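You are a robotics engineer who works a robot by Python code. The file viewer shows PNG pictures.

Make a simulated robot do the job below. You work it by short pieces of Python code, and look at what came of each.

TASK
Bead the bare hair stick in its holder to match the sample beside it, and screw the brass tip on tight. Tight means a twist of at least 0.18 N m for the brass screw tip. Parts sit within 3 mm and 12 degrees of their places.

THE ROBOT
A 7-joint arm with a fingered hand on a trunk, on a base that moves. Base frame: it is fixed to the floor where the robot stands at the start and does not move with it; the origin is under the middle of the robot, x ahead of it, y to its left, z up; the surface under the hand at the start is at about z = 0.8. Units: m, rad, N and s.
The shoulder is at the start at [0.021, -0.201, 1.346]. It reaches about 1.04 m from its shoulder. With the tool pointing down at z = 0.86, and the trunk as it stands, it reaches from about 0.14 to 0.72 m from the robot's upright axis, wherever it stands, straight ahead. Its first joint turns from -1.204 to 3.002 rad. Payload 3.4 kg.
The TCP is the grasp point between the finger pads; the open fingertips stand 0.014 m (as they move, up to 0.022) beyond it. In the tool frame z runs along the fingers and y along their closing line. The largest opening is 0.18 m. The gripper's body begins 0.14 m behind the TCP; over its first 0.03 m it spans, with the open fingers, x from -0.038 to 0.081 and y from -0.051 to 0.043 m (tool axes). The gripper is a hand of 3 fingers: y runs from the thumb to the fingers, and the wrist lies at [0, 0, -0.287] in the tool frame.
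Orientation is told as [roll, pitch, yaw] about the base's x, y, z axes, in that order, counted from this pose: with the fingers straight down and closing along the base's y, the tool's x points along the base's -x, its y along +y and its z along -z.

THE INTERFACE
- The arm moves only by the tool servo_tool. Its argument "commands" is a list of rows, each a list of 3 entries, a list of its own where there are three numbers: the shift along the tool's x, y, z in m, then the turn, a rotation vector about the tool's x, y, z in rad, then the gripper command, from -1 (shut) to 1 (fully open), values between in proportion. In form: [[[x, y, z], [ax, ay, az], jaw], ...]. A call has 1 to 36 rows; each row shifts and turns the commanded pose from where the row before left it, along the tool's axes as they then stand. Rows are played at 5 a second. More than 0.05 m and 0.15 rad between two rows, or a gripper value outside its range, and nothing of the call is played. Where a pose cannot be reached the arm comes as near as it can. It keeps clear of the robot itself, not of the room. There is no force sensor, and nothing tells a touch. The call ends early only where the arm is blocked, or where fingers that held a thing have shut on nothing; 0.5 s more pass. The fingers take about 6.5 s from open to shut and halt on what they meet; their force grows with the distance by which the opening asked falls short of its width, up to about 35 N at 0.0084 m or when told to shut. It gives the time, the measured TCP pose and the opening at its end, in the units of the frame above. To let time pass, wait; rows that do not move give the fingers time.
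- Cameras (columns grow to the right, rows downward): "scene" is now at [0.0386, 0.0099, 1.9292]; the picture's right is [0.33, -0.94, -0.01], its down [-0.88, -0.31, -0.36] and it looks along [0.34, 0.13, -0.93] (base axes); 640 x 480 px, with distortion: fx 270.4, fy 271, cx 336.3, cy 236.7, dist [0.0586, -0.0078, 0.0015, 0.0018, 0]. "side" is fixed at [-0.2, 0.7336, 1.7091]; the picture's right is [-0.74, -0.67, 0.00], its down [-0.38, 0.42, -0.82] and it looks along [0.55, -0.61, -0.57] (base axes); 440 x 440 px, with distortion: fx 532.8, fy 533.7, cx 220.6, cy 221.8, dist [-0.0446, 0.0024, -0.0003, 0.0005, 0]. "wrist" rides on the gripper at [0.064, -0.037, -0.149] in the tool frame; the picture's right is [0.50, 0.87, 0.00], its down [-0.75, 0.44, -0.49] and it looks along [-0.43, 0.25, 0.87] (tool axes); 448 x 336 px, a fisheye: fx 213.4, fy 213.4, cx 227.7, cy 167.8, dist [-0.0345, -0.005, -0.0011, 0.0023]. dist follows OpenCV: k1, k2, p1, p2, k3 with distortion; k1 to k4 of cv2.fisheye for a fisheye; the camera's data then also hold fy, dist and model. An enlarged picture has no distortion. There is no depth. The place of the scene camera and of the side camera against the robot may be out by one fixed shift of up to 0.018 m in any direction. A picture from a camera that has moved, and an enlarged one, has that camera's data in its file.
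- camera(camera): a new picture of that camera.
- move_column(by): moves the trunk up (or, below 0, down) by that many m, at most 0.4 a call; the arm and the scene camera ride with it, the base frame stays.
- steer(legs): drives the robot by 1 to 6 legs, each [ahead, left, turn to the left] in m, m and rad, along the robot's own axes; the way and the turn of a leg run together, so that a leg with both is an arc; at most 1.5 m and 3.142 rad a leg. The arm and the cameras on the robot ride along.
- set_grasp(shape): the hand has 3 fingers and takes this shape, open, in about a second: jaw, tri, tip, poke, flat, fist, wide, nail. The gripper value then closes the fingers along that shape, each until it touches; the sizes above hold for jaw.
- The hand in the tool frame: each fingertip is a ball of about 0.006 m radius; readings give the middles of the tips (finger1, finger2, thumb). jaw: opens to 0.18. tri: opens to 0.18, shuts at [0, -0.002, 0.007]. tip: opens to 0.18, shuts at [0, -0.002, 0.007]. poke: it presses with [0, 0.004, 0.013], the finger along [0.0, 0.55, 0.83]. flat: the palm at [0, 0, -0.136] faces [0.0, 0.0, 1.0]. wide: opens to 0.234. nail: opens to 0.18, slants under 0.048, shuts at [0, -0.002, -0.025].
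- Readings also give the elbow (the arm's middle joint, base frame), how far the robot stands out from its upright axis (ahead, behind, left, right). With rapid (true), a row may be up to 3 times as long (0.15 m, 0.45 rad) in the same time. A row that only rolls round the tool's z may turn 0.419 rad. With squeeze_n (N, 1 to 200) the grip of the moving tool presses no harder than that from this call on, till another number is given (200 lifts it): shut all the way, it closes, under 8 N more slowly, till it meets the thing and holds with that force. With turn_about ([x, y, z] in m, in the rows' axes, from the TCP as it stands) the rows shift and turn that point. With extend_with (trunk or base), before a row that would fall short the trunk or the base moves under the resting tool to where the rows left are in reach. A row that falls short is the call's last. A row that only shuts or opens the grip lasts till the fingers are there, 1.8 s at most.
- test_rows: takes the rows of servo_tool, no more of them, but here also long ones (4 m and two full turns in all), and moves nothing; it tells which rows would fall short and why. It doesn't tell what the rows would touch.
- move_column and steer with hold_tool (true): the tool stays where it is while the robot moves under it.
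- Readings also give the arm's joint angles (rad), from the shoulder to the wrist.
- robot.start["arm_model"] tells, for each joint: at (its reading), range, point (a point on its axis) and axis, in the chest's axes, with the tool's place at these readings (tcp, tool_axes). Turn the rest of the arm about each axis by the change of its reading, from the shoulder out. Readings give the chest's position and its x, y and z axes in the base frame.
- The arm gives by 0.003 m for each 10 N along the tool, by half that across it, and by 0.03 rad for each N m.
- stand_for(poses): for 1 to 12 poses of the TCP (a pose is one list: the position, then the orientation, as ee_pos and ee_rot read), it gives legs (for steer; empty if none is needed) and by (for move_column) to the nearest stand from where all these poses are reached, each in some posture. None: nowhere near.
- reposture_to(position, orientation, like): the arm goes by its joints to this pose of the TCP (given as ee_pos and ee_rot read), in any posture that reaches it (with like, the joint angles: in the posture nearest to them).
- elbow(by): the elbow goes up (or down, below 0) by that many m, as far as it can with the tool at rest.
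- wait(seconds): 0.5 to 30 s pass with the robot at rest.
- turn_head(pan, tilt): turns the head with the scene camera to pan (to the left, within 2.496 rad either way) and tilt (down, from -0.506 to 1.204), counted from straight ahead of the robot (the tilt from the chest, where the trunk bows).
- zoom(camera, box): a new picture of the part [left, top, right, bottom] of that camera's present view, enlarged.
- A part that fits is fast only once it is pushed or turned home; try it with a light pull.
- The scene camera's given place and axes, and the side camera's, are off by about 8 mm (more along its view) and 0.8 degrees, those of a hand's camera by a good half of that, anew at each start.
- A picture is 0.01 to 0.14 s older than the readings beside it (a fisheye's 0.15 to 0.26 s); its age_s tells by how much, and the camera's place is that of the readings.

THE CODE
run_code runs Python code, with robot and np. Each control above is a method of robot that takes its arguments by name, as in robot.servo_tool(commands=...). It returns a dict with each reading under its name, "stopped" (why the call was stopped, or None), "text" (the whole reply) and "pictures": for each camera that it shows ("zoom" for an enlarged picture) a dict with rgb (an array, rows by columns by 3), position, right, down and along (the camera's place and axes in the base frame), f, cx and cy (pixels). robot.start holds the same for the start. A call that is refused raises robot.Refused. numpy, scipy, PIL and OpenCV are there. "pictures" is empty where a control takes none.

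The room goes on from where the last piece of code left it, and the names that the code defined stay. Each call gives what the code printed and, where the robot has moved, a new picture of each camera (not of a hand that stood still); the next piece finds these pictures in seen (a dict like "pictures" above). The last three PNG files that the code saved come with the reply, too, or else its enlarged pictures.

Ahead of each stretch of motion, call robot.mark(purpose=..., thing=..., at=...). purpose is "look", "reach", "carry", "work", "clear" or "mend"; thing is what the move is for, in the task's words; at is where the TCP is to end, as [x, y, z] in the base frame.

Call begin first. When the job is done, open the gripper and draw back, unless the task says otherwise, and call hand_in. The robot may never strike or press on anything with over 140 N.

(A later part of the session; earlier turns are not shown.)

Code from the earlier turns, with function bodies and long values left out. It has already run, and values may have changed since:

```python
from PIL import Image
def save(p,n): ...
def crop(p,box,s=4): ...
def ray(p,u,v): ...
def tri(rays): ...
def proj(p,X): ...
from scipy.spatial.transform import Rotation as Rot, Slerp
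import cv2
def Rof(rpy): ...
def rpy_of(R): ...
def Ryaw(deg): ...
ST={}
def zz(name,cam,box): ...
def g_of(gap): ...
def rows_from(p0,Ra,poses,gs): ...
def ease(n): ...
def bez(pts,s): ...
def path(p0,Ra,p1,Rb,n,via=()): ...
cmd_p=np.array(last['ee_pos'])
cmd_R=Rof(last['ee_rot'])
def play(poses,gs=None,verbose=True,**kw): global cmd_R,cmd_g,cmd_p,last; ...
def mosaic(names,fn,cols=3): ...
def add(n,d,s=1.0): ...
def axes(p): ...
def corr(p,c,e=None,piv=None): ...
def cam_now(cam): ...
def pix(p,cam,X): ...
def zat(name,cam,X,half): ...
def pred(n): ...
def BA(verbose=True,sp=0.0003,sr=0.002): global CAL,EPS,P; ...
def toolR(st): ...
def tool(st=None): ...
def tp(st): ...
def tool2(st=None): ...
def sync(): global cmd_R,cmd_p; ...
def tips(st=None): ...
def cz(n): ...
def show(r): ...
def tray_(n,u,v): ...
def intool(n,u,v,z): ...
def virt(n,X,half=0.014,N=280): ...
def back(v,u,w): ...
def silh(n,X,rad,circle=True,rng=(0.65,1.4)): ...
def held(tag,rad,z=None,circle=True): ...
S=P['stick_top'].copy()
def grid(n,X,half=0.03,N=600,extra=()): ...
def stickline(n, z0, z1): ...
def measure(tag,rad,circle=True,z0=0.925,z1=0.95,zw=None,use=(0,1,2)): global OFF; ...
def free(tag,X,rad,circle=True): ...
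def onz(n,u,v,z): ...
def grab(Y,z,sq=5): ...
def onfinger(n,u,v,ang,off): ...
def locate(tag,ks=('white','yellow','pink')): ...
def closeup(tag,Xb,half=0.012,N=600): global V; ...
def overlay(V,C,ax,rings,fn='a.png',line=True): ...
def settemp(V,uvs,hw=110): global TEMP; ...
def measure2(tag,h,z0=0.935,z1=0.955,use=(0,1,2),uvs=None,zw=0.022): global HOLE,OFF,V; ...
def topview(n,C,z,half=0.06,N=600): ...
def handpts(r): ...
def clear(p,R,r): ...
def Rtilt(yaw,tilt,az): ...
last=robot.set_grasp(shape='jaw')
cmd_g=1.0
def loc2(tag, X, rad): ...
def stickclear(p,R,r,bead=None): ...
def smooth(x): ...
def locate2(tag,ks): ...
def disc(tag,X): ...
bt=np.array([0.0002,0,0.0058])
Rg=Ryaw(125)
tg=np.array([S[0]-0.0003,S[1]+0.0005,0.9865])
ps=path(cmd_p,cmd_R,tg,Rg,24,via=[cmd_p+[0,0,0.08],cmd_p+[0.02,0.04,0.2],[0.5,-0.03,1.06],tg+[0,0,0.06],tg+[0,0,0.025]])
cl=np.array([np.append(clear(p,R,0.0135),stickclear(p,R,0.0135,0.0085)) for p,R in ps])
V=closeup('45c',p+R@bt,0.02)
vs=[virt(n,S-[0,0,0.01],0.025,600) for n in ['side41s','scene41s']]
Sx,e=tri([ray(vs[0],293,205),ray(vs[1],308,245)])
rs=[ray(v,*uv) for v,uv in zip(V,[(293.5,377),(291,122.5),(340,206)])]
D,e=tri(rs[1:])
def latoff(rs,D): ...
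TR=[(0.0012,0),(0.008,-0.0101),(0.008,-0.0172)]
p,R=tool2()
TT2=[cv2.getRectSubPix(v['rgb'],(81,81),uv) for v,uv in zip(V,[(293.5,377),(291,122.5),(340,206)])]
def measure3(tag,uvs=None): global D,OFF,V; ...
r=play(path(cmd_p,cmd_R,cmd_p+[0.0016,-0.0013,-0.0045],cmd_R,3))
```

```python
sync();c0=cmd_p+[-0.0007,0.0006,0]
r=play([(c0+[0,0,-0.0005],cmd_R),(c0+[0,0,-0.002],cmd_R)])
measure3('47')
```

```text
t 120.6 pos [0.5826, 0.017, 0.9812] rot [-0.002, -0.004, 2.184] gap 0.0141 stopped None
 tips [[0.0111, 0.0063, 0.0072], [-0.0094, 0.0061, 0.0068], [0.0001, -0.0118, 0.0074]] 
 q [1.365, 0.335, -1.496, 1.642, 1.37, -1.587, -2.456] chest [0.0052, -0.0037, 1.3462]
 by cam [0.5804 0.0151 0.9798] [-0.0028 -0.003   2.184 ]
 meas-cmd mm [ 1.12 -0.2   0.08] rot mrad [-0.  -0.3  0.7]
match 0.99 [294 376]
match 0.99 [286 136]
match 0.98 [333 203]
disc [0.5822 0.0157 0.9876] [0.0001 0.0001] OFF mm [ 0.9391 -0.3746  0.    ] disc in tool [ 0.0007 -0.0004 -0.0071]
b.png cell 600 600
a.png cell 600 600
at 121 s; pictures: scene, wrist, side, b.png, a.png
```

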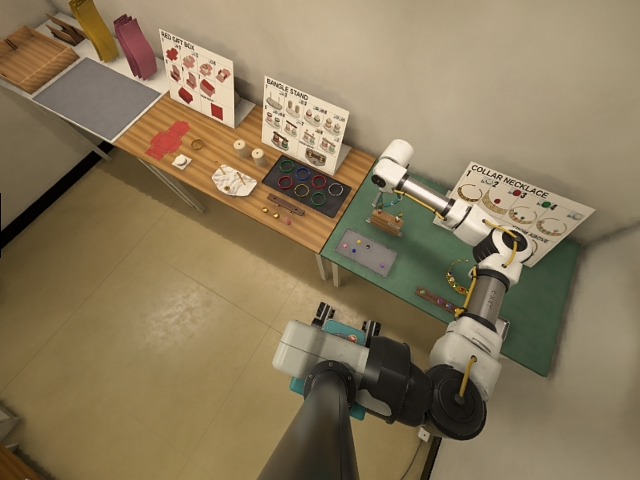

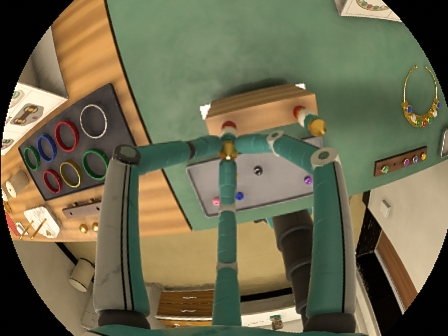

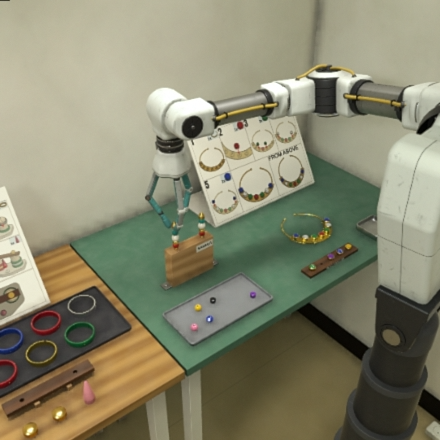

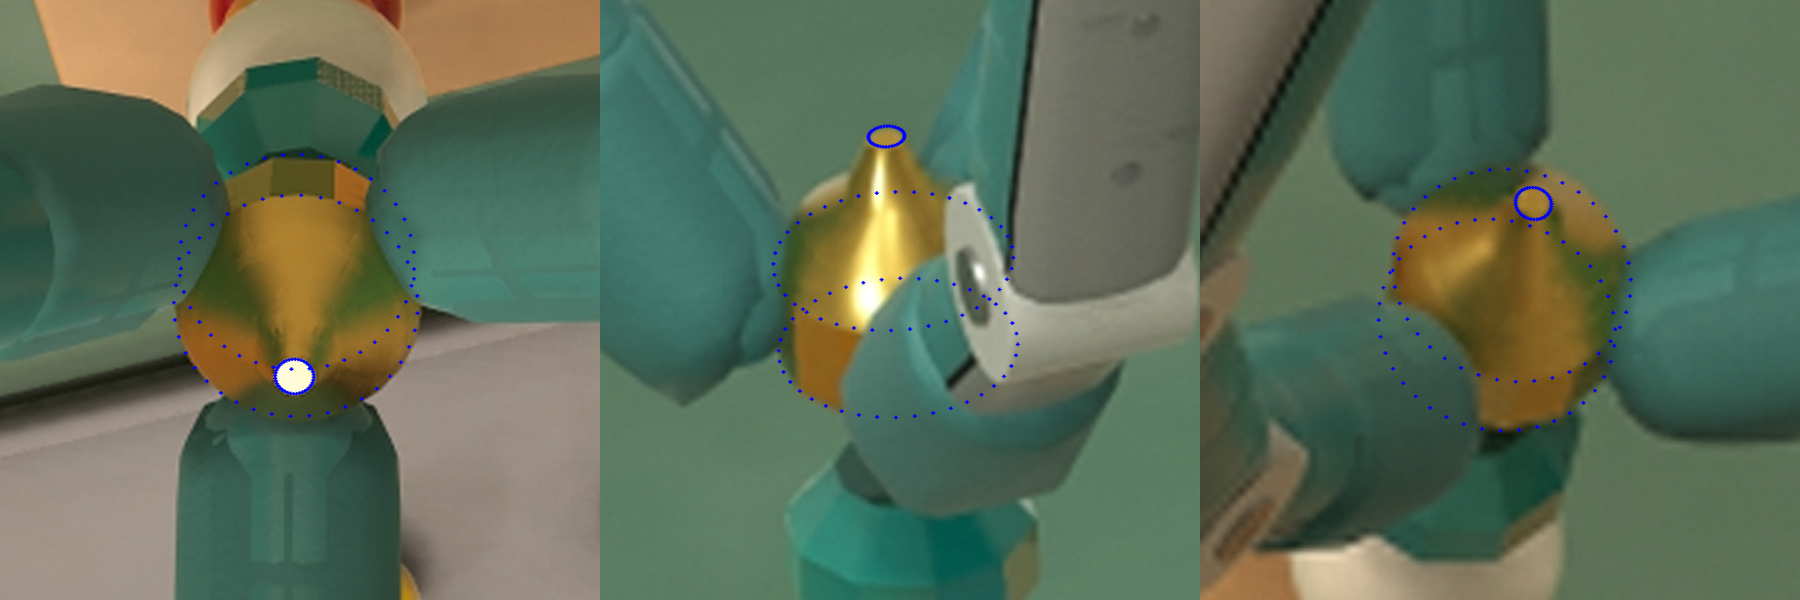

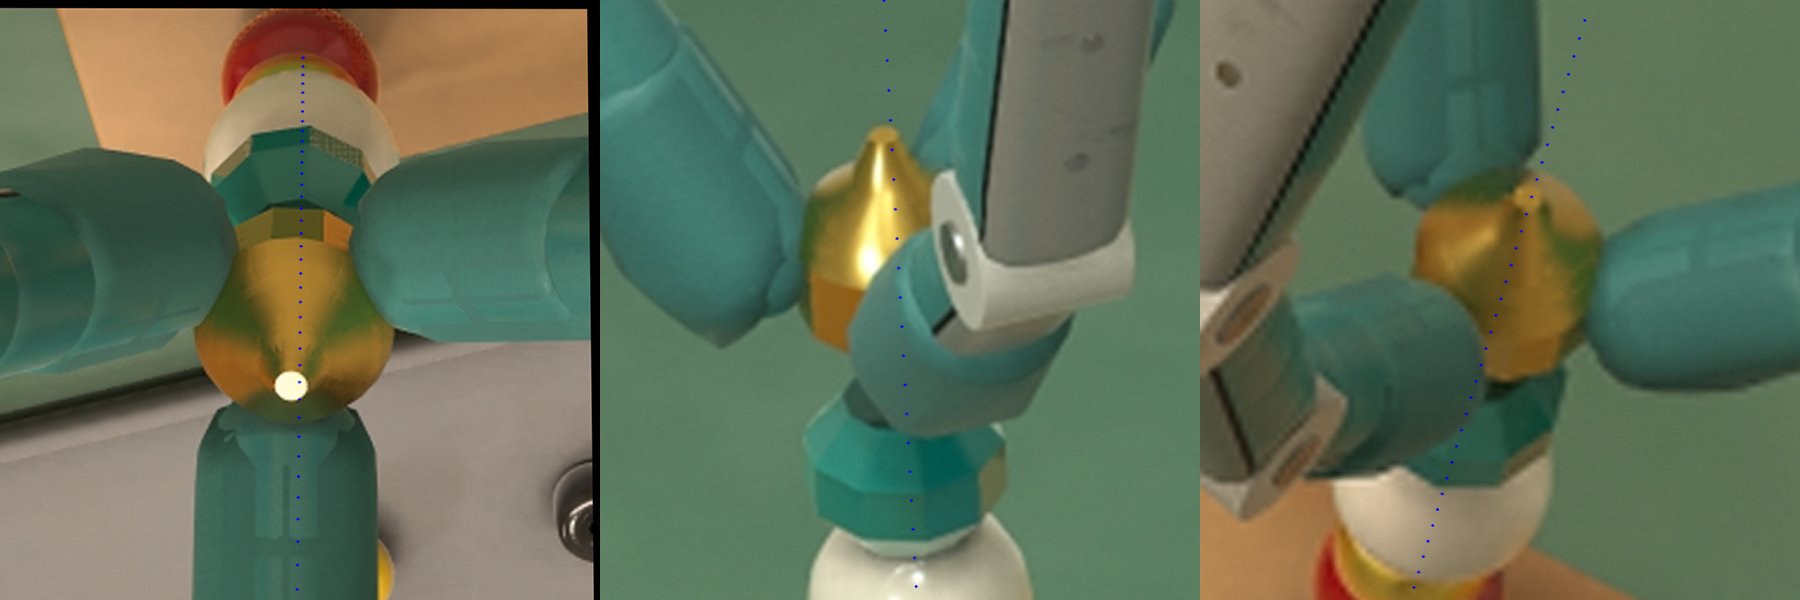

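```python
sync();c0=cmd_p+[-0.0009,0.0004,0]
r=play([(c0,cmd_R),(c0+[0,0,-0.001],cmd_R),(c0+[0,0,-0.003],cmd_R)])
measure3('48')
```

```text
t 121.4 pos [0.581, 0.0181, 0.9778] rot [-0.004, -0.004, 2.183] gap 0.0141 stopped None
 tips [[0.0111, 0.0063, 0.0072], [-0.0094, 0.0061, 0.0068], [0.0001, -0.0118, 0.0074]] 
 q [1.361, 0.337, -1.499, 1.648, 1.367, -1.585, -2.452] chest [0.0052, -0.0036, 1.3462]
 by cam [0.5803 0.0153 0.9776] [-0.0042 -0.0017  2.1834]
 meas-cmd mm [0.06 0.25 0.18] rot mrad [ 0.5 -1.8 -0.8]
match 0.99 [295 375]
match 0.99 [296 133]
match 0.99 [341 213]
disc [0.581  0.0157 0.9848] [0.0002 0.0002] OFF mm [-0.1123 -0.4299  0.    ] disc in tool [ 0.001   0.0003 -0.0071]
b.png cell 600 600
a.png cell 600 600
at 121 s; pictures: scene, wrist, side, b.png, a.png
```

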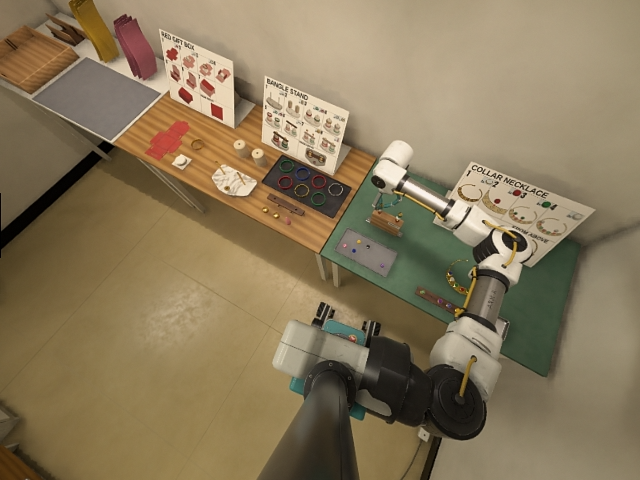

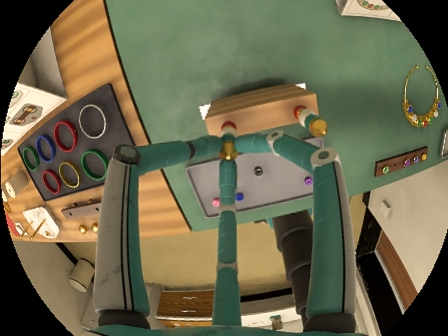

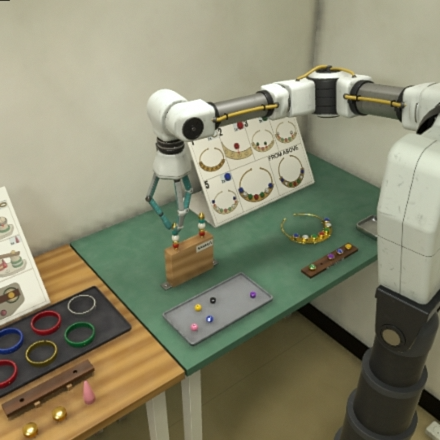

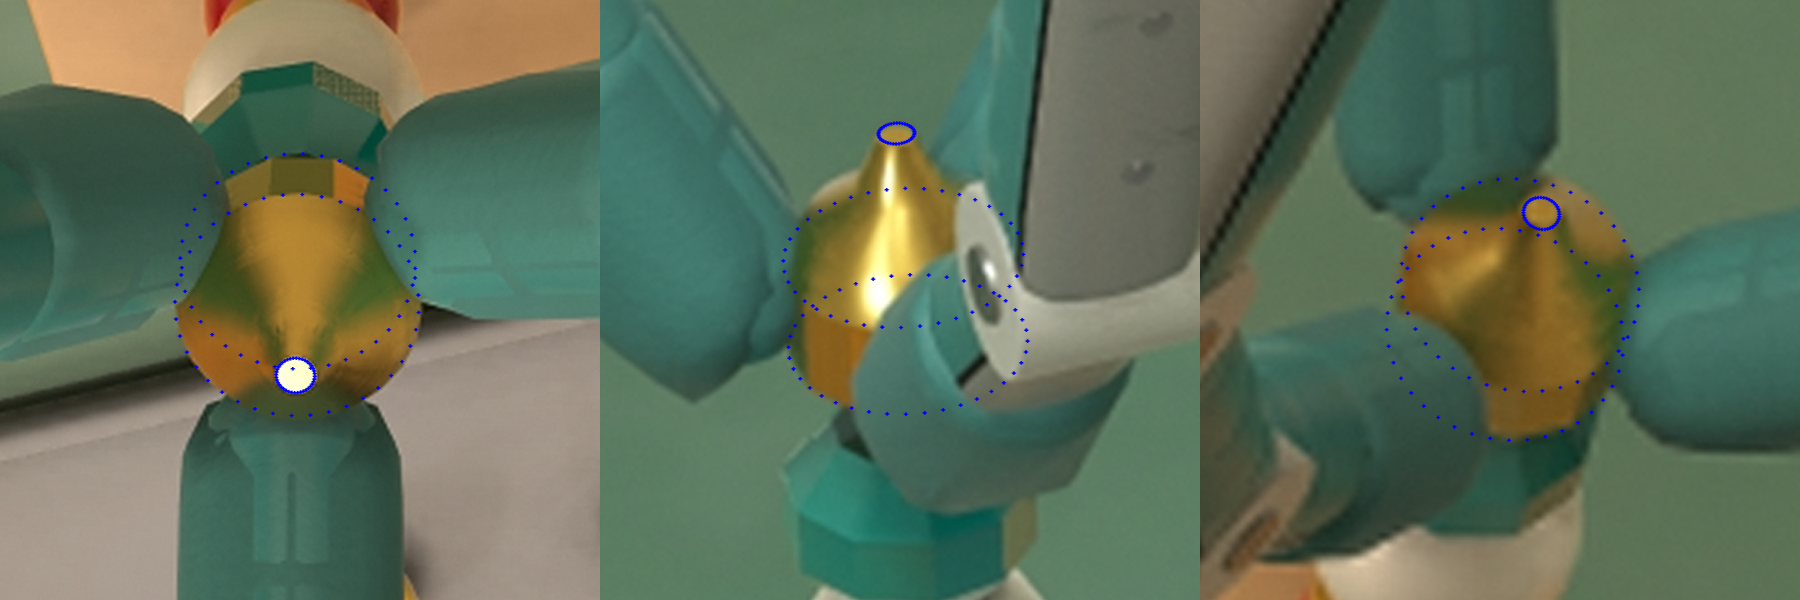

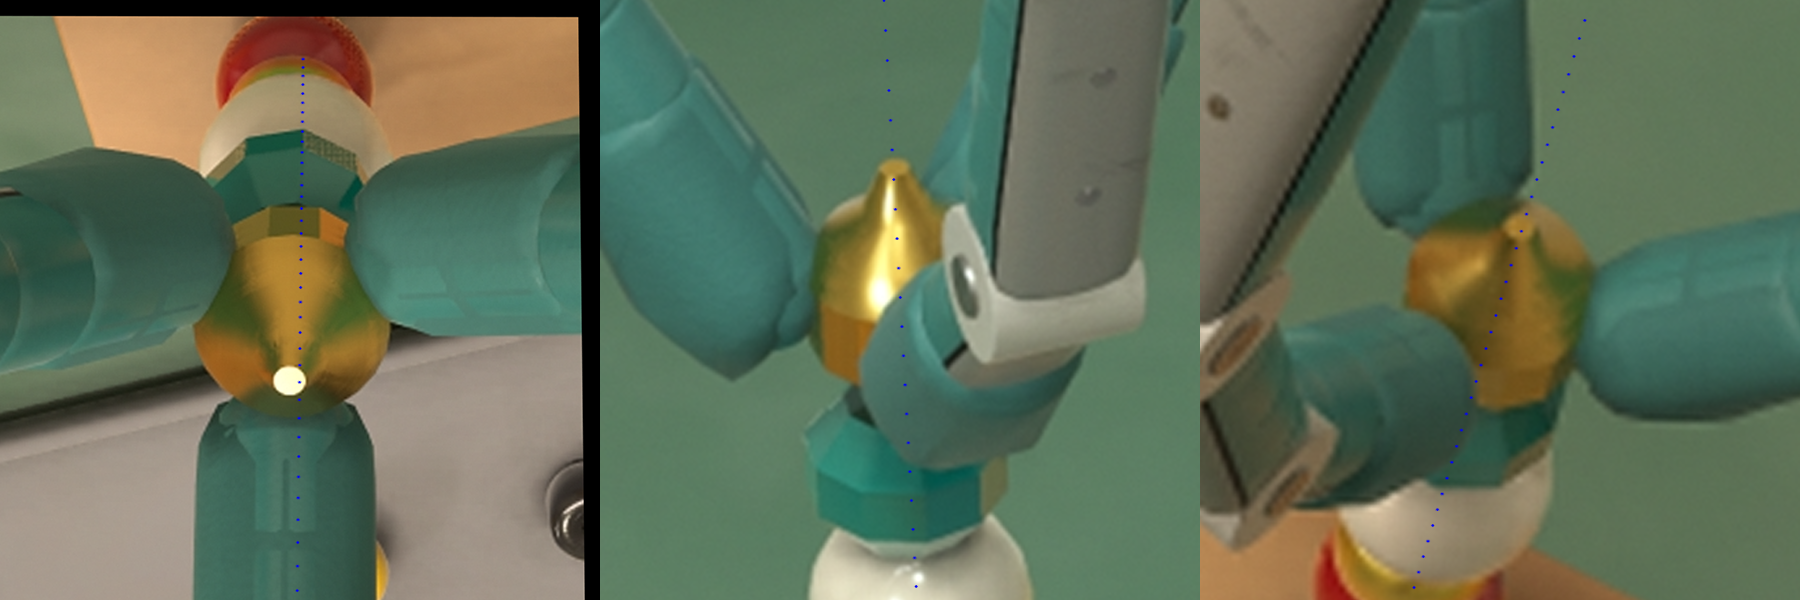

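```python
sync();c0=cmd_p+[0.0001,0.0004,0]
r=play([(c0+[0,0,-0.001],cmd_R),(c0+[0,0,-0.0028],cmd_R)])
measure3('49')
```

```text
t 122.2 pos [0.5808, 0.0167, 0.9762] rot [-0.004, -0.002, 2.183] gap 0.0141 stopped None
 tips [[0.0111, 0.0063, 0.0072], [-0.0094, 0.0061, 0.0068], [0.0001, -0.0118, 0.0074]] 
 q [1.358, 0.335, -1.501, 1.642, 1.363, -1.581, -2.454] chest [0.0047, -0.0037, 1.3463]
 by cam [0.5803 0.016  0.9754] [-0.0049 -0.002   2.1826]
 meas-cmd mm [-0.21 -0.72  0.9 ] rot mrad [-0.5 -0.7 -0.4]
match 0.99 [296 376]
match 0.99 [290 130]
match 0.97 [337 205]
disc [0.5811 0.0157 0.9833] [0.0001 0.0001] OFF mm [-0.0944 -0.3433  0.    ] disc in tool [ 0.0008 -0.0001 -0.0075]
b.png cell 600 600
a.png cell 600 600
at 122 s; pictures: scene, wrist, side, b.png, a.png
```

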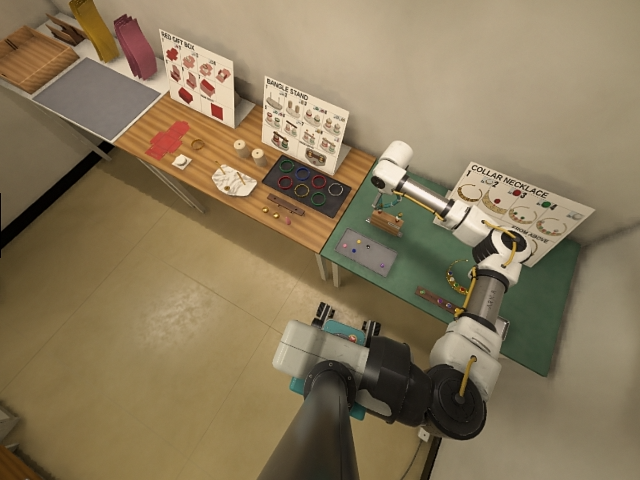

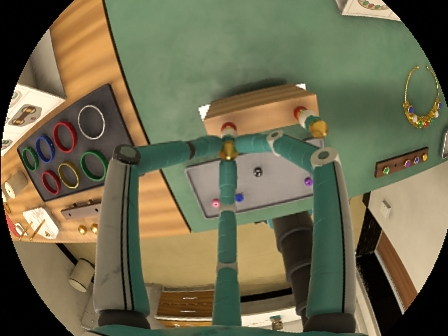

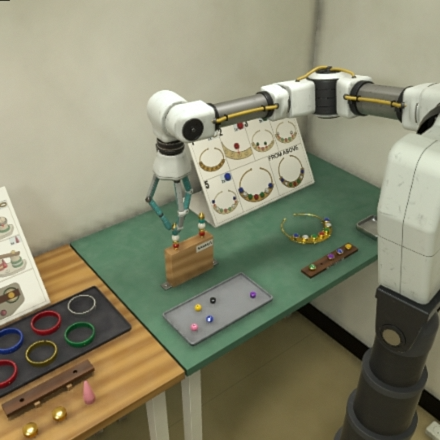

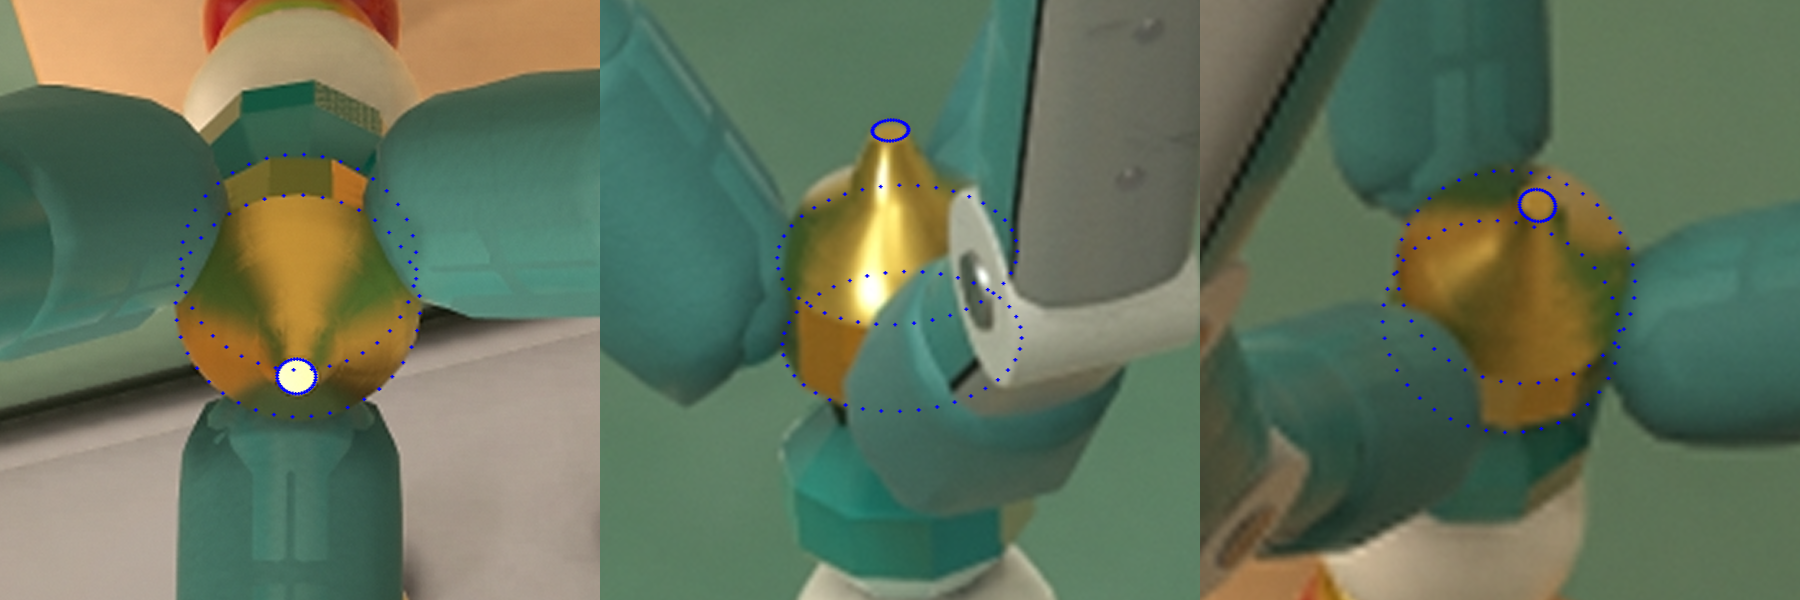

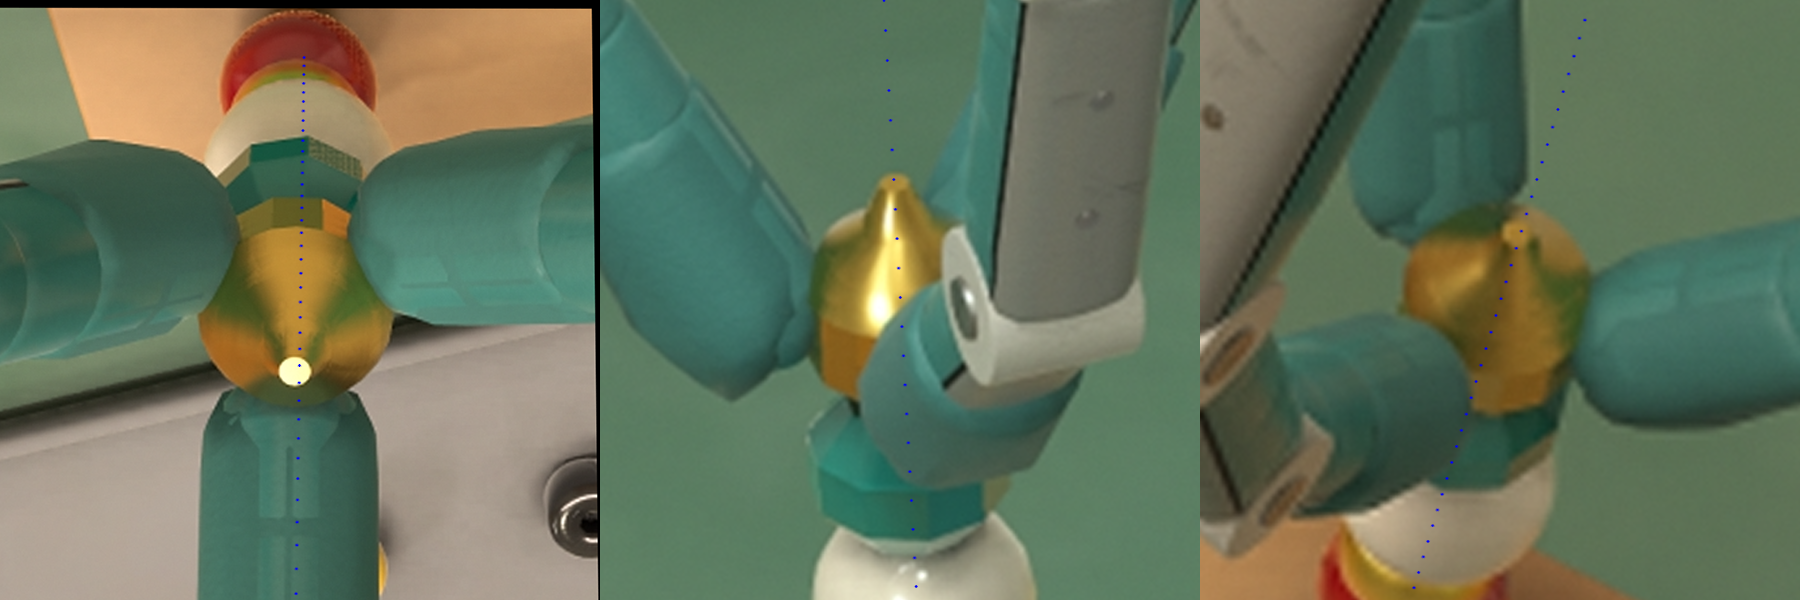

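```python
def turn(ang,dz=0.0,g=None,step=0.38,dxy=(0,0),**kw):
    sync();n=max(2,int(np.ceil(abs(ang)/step))+1)
    w=np.ones(n);w[0]=w[-1]=0.5;s=np.cumsum(w)/w.sum()
    ps=[(cmd_p+np.array([dxy[0],dxy[1],-dz])*k,cmd_R@Rot.from_rotvec([0,0,ang*k]).as_matrix()) for k in s]
    return ps
def playturn(ang,dz,g,**kw):
    global last,cmd_p,cmd_R,cmd_g
    sync();n=max(2,int(np.ceil(abs(ang)/kw.pop('step',0.38)))+1)
    w=np.ones(n);w[0]=w[-1]=0.5;w/=w.sum()
    r=robot.servo_tool(commands=[[[0,0,float(dz*k)],[0,0,float(ang*k)],g] for k in w],**kw)
    cmd_p=cmd_p+cmd_R[:,2]*dz;cmd_R=cmd_R@Rot.from_rotvec([0,0,ang]).as_matrix();cmd_g=g;last=r;show(r);return r
robot.mark(purpose='work',thing='brass tip',at=[float(S[0]),float(S[1]),0.975])
r=playturn(np.pi,0.0004,-1,squeeze_n=10,step=0.3)
measure3('50')
```

```text
t 125.0 pos [0.5808, 0.0174, 0.9751] rot [0.006, 0.001, -0.955] gap 0.0142 stopped None
 tips [[0.0101, 0.0066, 0.0061], [-0.0094, 0.0061, 0.0068], [-0.0007, -0.0113, 0.0063]] 
 q [1.161, 0.286, -1.246, 1.634, 1.173, -1.777, 0.623] chest [0.0048, -0.0038, 1.346]
 by cam [0.5789 0.0164 0.9749] [ 0.0054  0.0024 -0.9539]
 meas-cmd mm [-0.71  0.51 -0.4 ] rot mrad [ 0.4 -1.2  4.4]
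match 0.57 [300 392]
match 0.87 [281 125]
match 0.65 [270 266]
disc [0.5743 0.0203 0.9863] [0.0022 0.0022] OFF mm [-3.4612  3.481   0.    ] disc in tool [ 0.006  -0.0025 -0.0114]
b.png cell 600 600
a.png cell 600 600
at 125 s; pictures: scene, wrist, side, b.png, a.png
```

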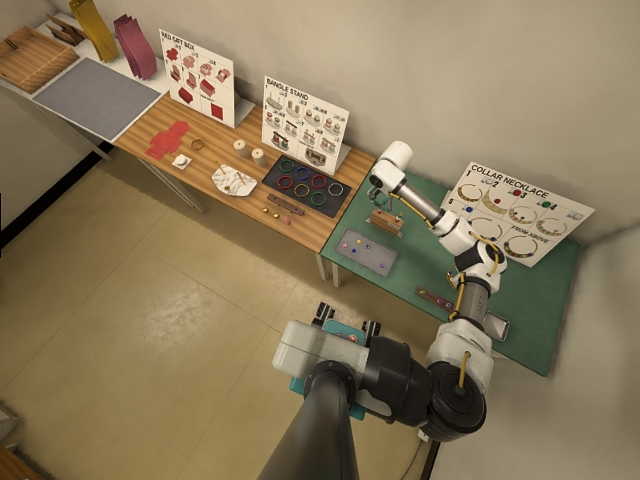

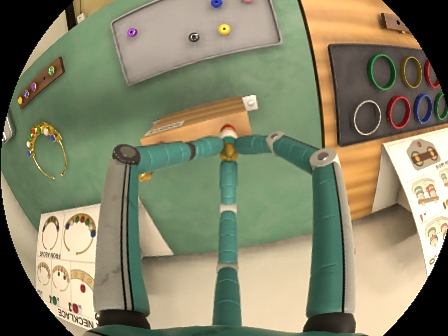

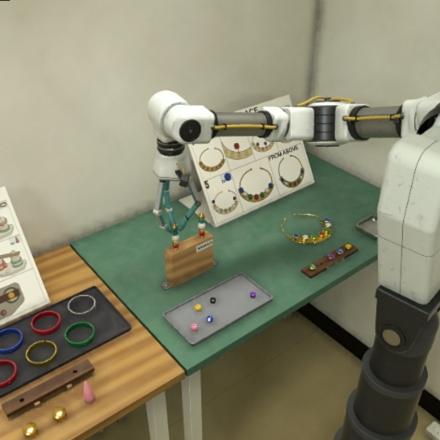

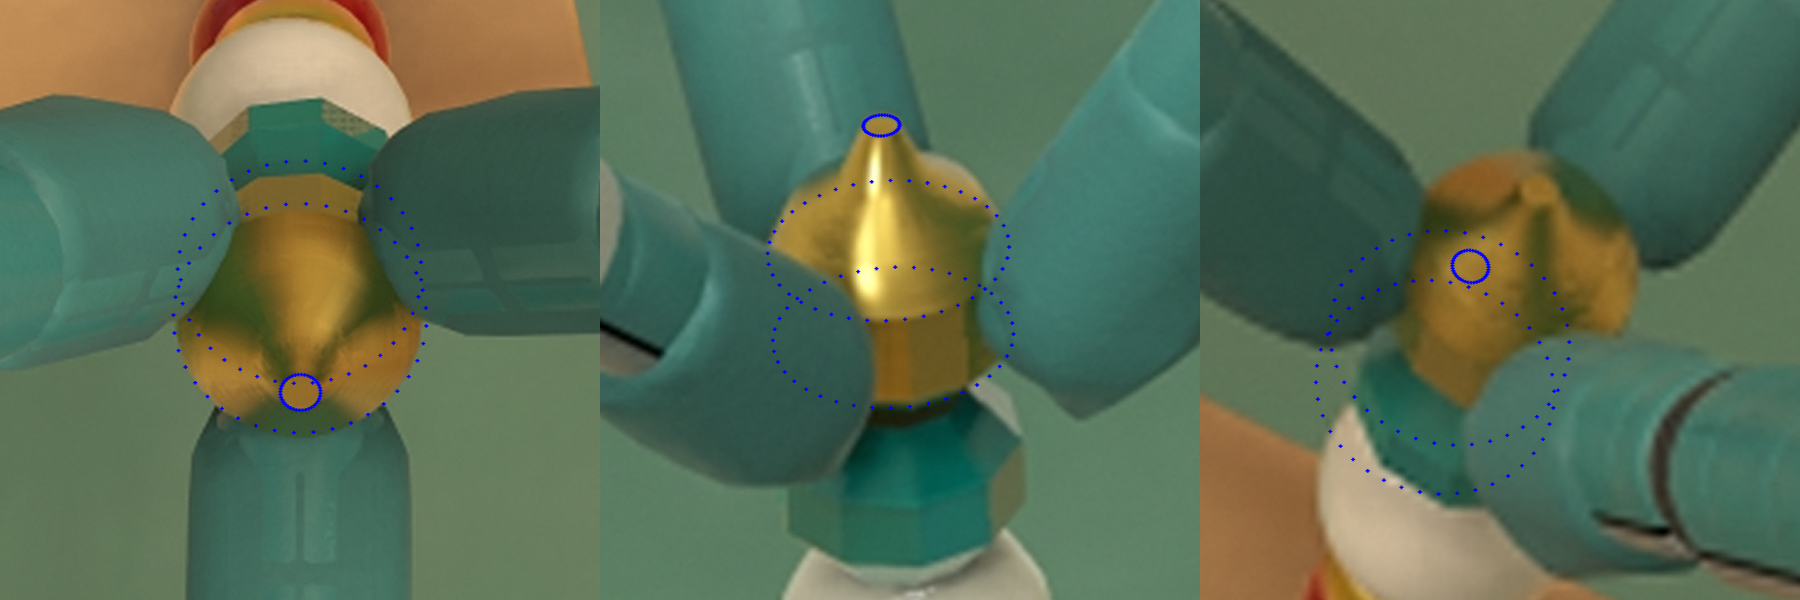

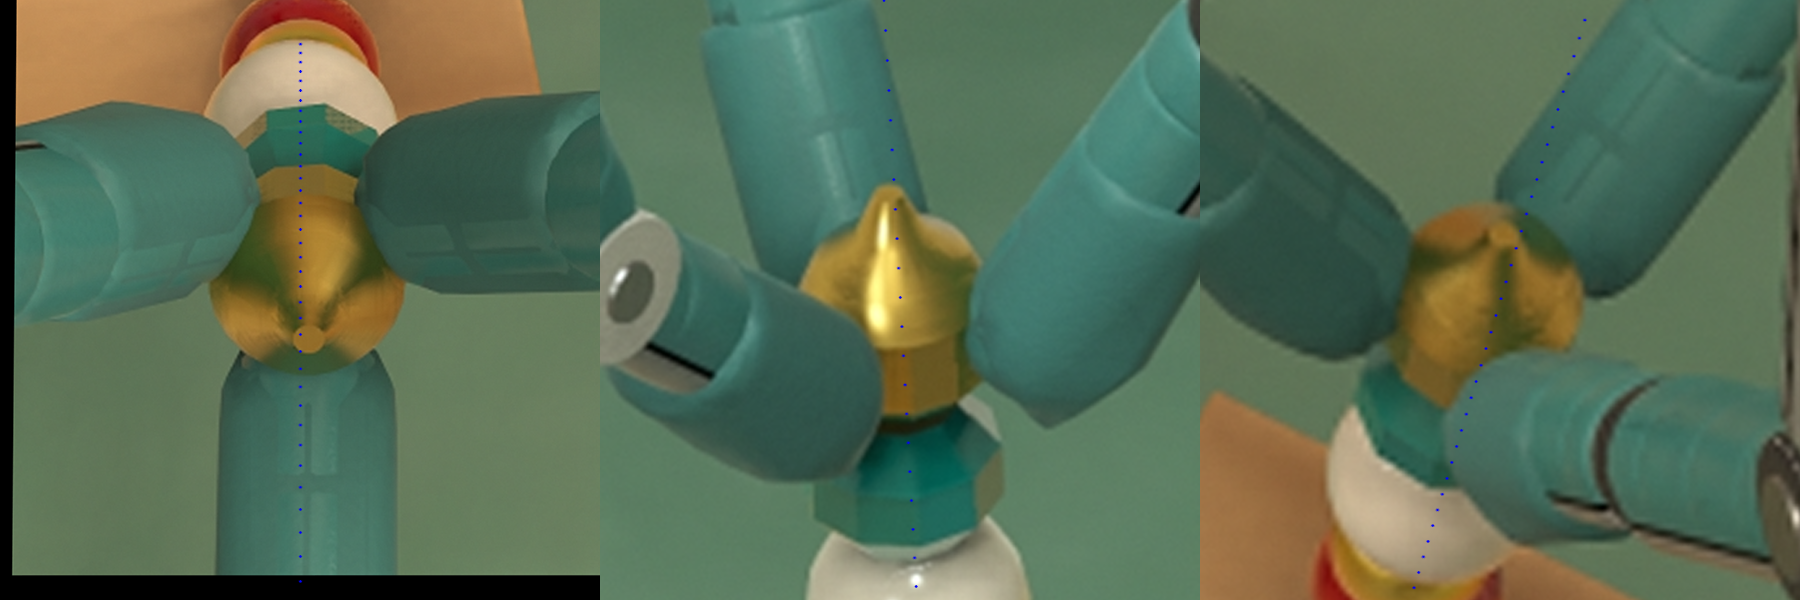

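```python
rs=[ray(v,*uv) for v,uv in zip(V,[(300,392),(281,125),(337,189)])];D,e=tri(rs[1:]);print(D,e,latoff(rs[1:],D)[0]*1000)
vv=[virt(n+'40s',P['sample_top']-[0,0,0.012],0.018,600) for n in ('side','scene')]
print('sample',tri([ray(vv[0],299,135),ray(vv[1],337,216)]))
r=playturn(2.3,0.0004,-1,step=0.3)
p,R=tool2();V=closeup('51',np.array([S[0],S[1],0.97]),0.02);mosaic([Image.fromarray(v['rgb']) for v in V],'c.png')
```

```text
[0.581  0.0168 0.9828] [np.float64(5.51735932507844e-05), np.float64(5.51735932509453e-05)] [-0.5074  0.8095  0.    ]
sample (array([ 0.5684, -0.0635,  0.9808]), [np.float64(3.055276278414198e-05), np.float64(3.0552762784130084e-05)])
t 127.4 pos [0.5798, 0.0159, 0.9756] rot [-0.005, 0.004, 3.022] gap 0.0147 stopped None
 tips [[0.0102, 0.0061, 0.0066], [-0.0099, 0.004, 0.007], [-0.0007, -0.0113, 0.0063]] 
 q [1.101, 0.258, -1.166, 1.628, 1.103, -1.838, 2.899] chest [0.0049, -0.0038, 1.3458]
 by cam [0.5794 0.0173 0.9737] [-0.0039  0.0032  3.0236]
 meas-cmd mm [-0.22 -0.26  0.05] rot mrad [-0.7 -0.4 -6. ]
c.png cell 600 600
at 127 s; pictures: scene, wrist, side, c.png
```

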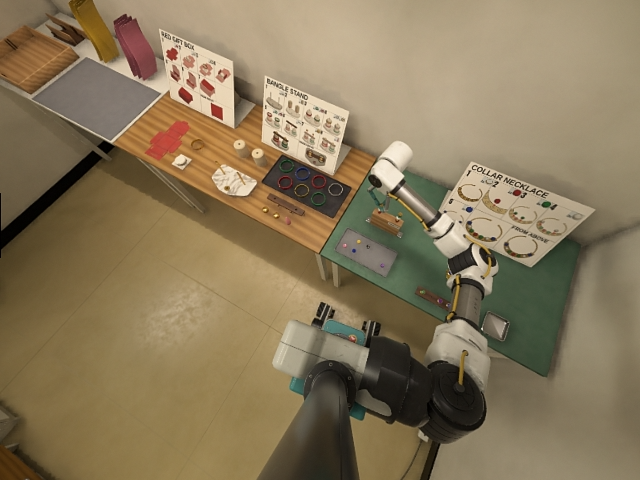

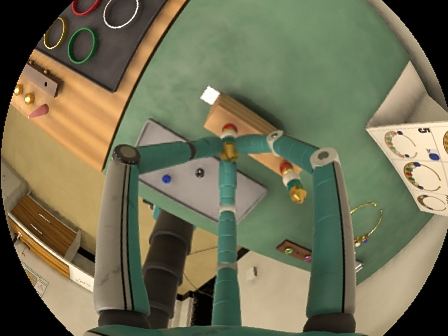

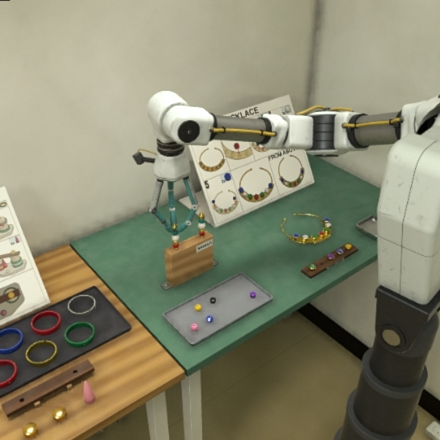

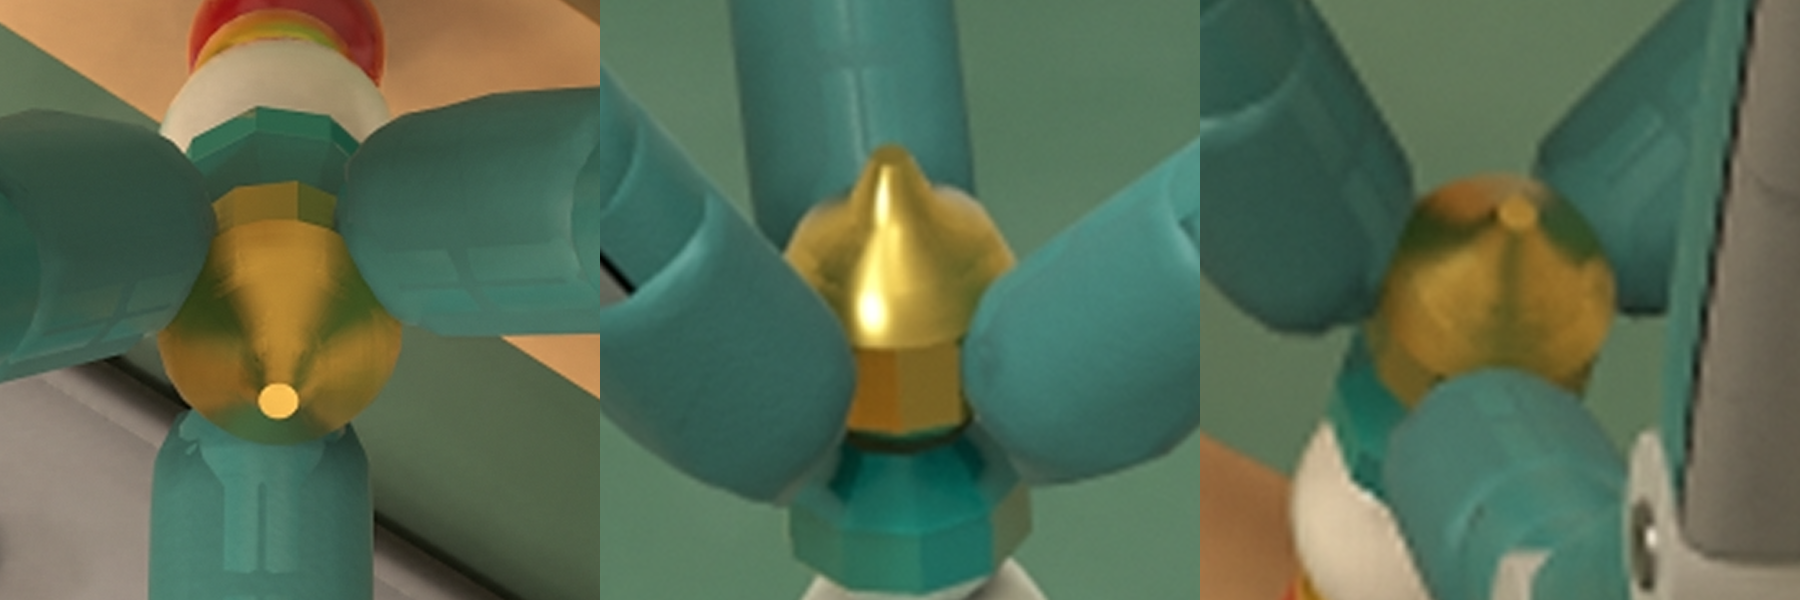

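```python
rs=[ray(v,*uv) for v,uv in zip(V,[(278.5,400),(290,154),(318,214)])];D,e=tri(rs[1:]);print(D,e,latoff(rs[1:],D)[0]*1000)
p,R=tool2();a,d=rs[0];X=a+d*(D[2]-a[2])/d[2];print('in tool',R.T@(X-p))
def vertang(v,uv_disc,uvs,dz,D):
    a,d=ray(v,*uv_disc);C=a+d*((D-a)@d)-[0,0,dz];out=[]
    for uv in uvs:
        a,d=ray(v,*uv);lat=np.cross(d,[0,0,1]);lat/=np.linalg.norm(lat);X=a+d*((C-a)@d);s=np.clip((X-C)@lat/0.008,-1,1)
        out.append(np.degrees(np.arctan2(-d[1],-d[0])+np.arcsin(s))%30)
    return np.round(out,1)
print(vertang(V[0],(278.5,400),[(237,187),(297,181)],0.0172,D),vertang(V[1],(290,154),[(302,432),(360,424)],0.0172,D))
mosaic([Image.fromarray(virt(n,tool2(ST[n])[0]+tool2(ST[n])[1]@np.array([0.004,-0.002,0.007]),0.009,600)['rgb']) for n in ['w49','w50','w51']],'a.png')
```

```text
[0.5815 0.0159 0.9823] [np.float64(3.9915052591435126e-05), np.float64(3.991505259138796e-05)] [-0.0176 -0.1039  0.    ]
in tool [ 0.0004  0.0004 -0.0077]
[14.5 15.2] [16.3 15.1]
a.png cell 600 600
at 127 s; pictures: a.png
```

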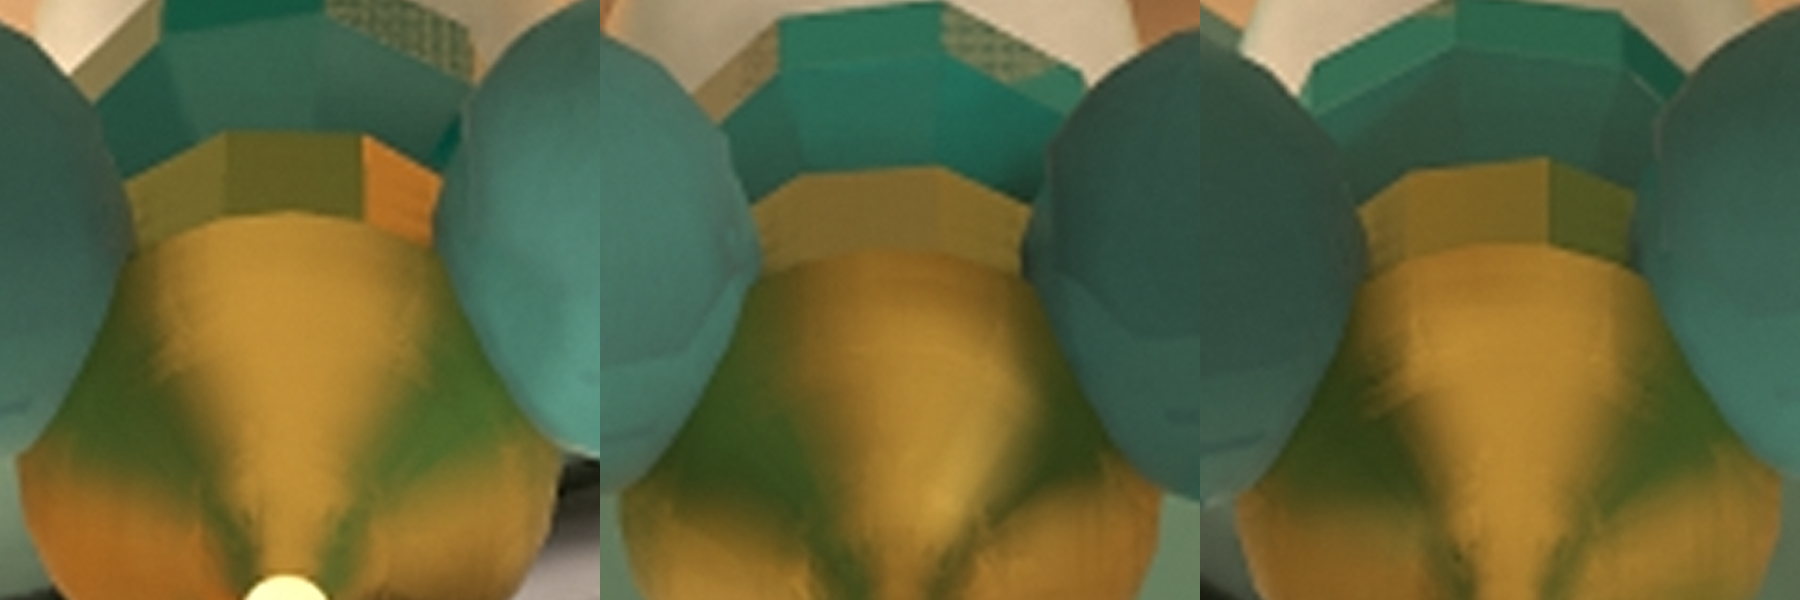

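```python
def windback(ang,dz=0.0,gap=0.025):
    global last,cmd_p,cmd_R,cmd_g
    sync();g=g_of(gap);n=int(np.ceil(abs(ang)/0.41))+1;w=np.ones(n);w[0]=w[-1]=0.5;w/=w.sum()
    r=robot.servo_tool(commands=[[[0,0,0],[0,0,0],g]]+[[[0,0,float(dz*k)],[0,0,float(-ang*k)],g] for k in w])
    cmd_p=cmd_p+cmd_R[:,2]*dz;cmd_R=cmd_R@Rot.from_rotvec([0,0,-ang]).as_matrix();cmd_g=g;last=r;show(r);return r
r=windback(np.radians(307),-0.0007)
C0=np.array([S[0],S[1],0.97])
V=closeup('52',C0,0.02);mosaic([Image.fromarray(v['rgb']) for v in V],'c.png')
```

```text
t 132.0 pos [0.5804, 0.0175, 0.9748] rot [-0.001, -0.002, 2.105] gap 0.0245 stopped None
 tips [[0.0164, 0.0086, 0.0067], [-0.0158, 0.0087, 0.0068], [-0.0001, -0.0191, 0.0068]] 
 q [1.424, 0.339, -1.592, 1.649, 1.419, -1.511, -2.36] chest [0.0057, -0.0025, 1.3454]
 by cam [0.5782 0.0163 0.9735] [-0.0021 -0.0003  2.1046]
 meas-cmd mm [-0.28  0.28 -1.16] rot mrad [-2.2  3.3  7. ]
c.png cell 600 600
at 132 s; pictures: scene, wrist, side, c.png
```

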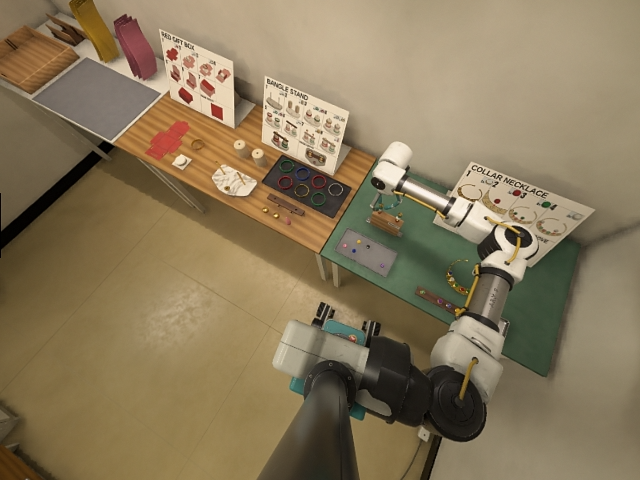

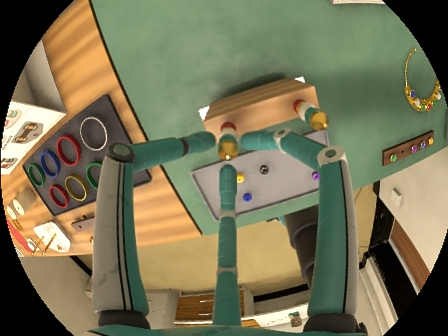

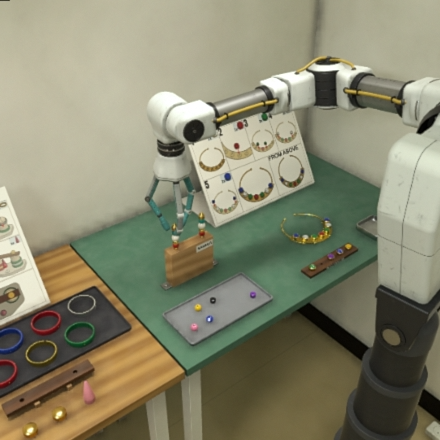

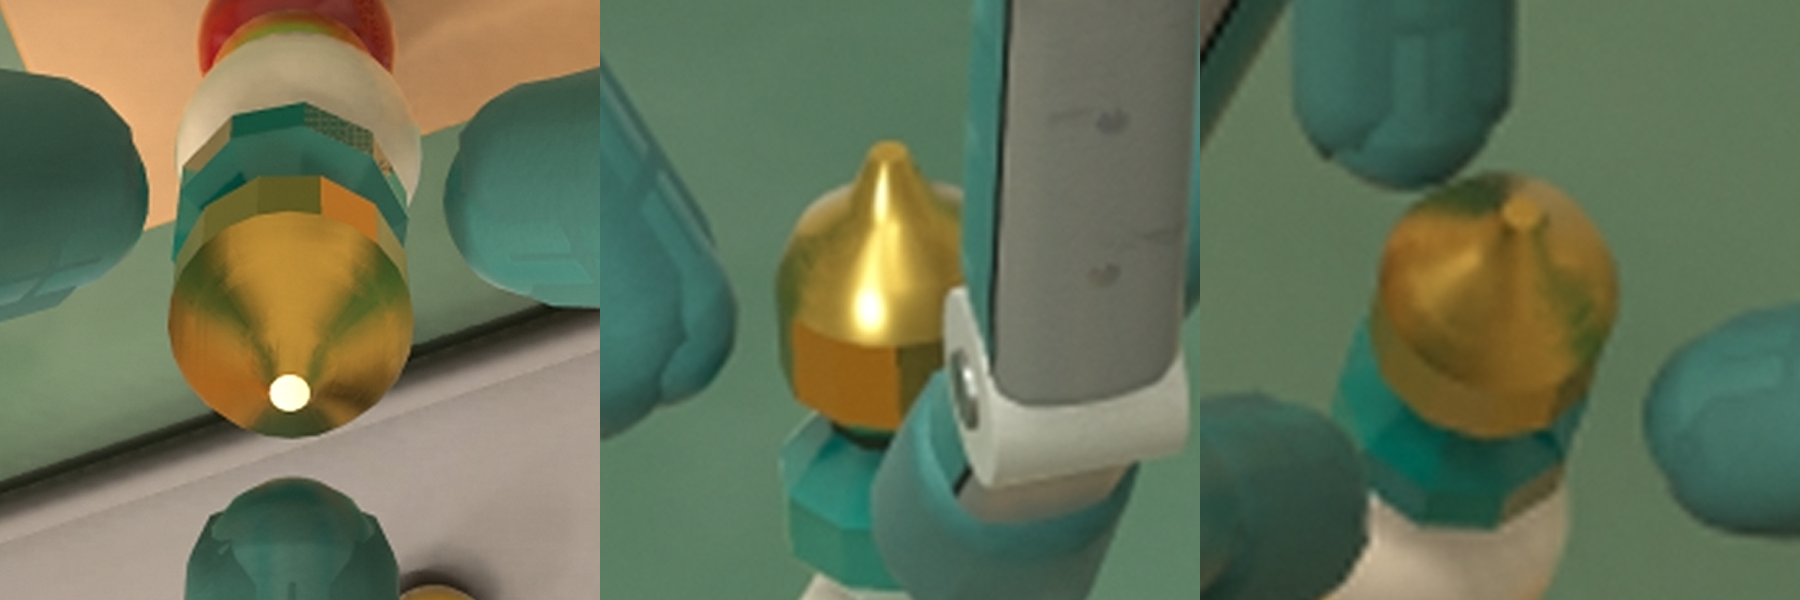

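```python
def discpos(uvs):
    global D
    rs=[ray(v,*uv) for v,uv in zip(V,uvs)];D,e=tri(rs[1:])
    p,R=tool2();a,d=rs[0];X=a+d*(D[2]-a[2])/d[2];t=R.T@(X-p)
    print('disc',D,np.round(e,4),'off',latoff(rs[1:],D)[0]*1000,'in tool',t);return t
t=discpos([(289.5,393),(288,150),(321,213)])
def regrip(t,sq,zt=-0.007,dang=0.0):
    sync();c0=cmd_p+cmd_R@(t-[0.0001,0,zt]);R1=cmd_R@Rot.from_rotvec([0,0,dang]).as_matrix()
    return play([(c0,R1)]*3,[cmd_g,-1,-1],squeeze_n=sq)
if np.linalg.norm(t-[0,0,-0.007])<0.003:
    r=regrip(t,12)
    V=closeup('53',C0,0.02);mosaic([Image.fromarray(v['rgb']) for v in V],'b.png')
    r=playturn(5.24,0.0009,-1,step=0.36)
    V=closeup('54',C0,0.02);mosaic([Image.fromarray(v['rgb']) for v in V],'c.png')
```

```text
disc [0.5817 0.0158 0.9824] [0.0001 0.0001] off [ 0.3342 -0.2636  0.    ] in tool [ 0.0015 -0.0015 -0.0082]
t 133.5 pos [0.5829, 0.0176, 0.9758] rot [-0.001, -0.002, 2.104] gap 0.013 stopped None
 tips [[0.0111, 0.006, 0.0076], [-0.0105, 0.0062, 0.0075], [0.0, -0.0097, 0.0064]] 
 q [1.426, 0.335, -1.588, 1.639, 1.421, -1.513, -2.365] chest [0.0061, -0.0026, 1.3453]
 by cam [0.5806 0.0175 0.9755] [-0.0018 -0.0001  2.102 ]
 meas-cmd mm [0.48 1.09 0.26] rot mrad [-0.2  0.1 -1.8]
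b.png cell 600 600
t 137.2 pos [0.5824, 0.0178, 0.9759] rot [-0.004, 0.005, -3.139] gap 0.013 stopped None
 tips [[0.0101, 0.0059, 0.0067], [-0.0105, 0.0058, 0.0053], [0.0005, -0.0102, 0.0081]] 
 q [1.117, 0.265, -1.189, 1.623, 1.121, -1.819, 2.782] chest [0.0052, -0.0021, 1.3451]
 by cam [0.5817 0.0165 0.974 ] [-0.0034  0.0056 -3.1402]
 meas-cmd mm [ 0.29 -0.4   0.19] rot mrad [ 2.1 -4.6 -2.6]
c.png cell 600 600
at 137 s; pictures: scene, wrist, side, b.png, c.png
```

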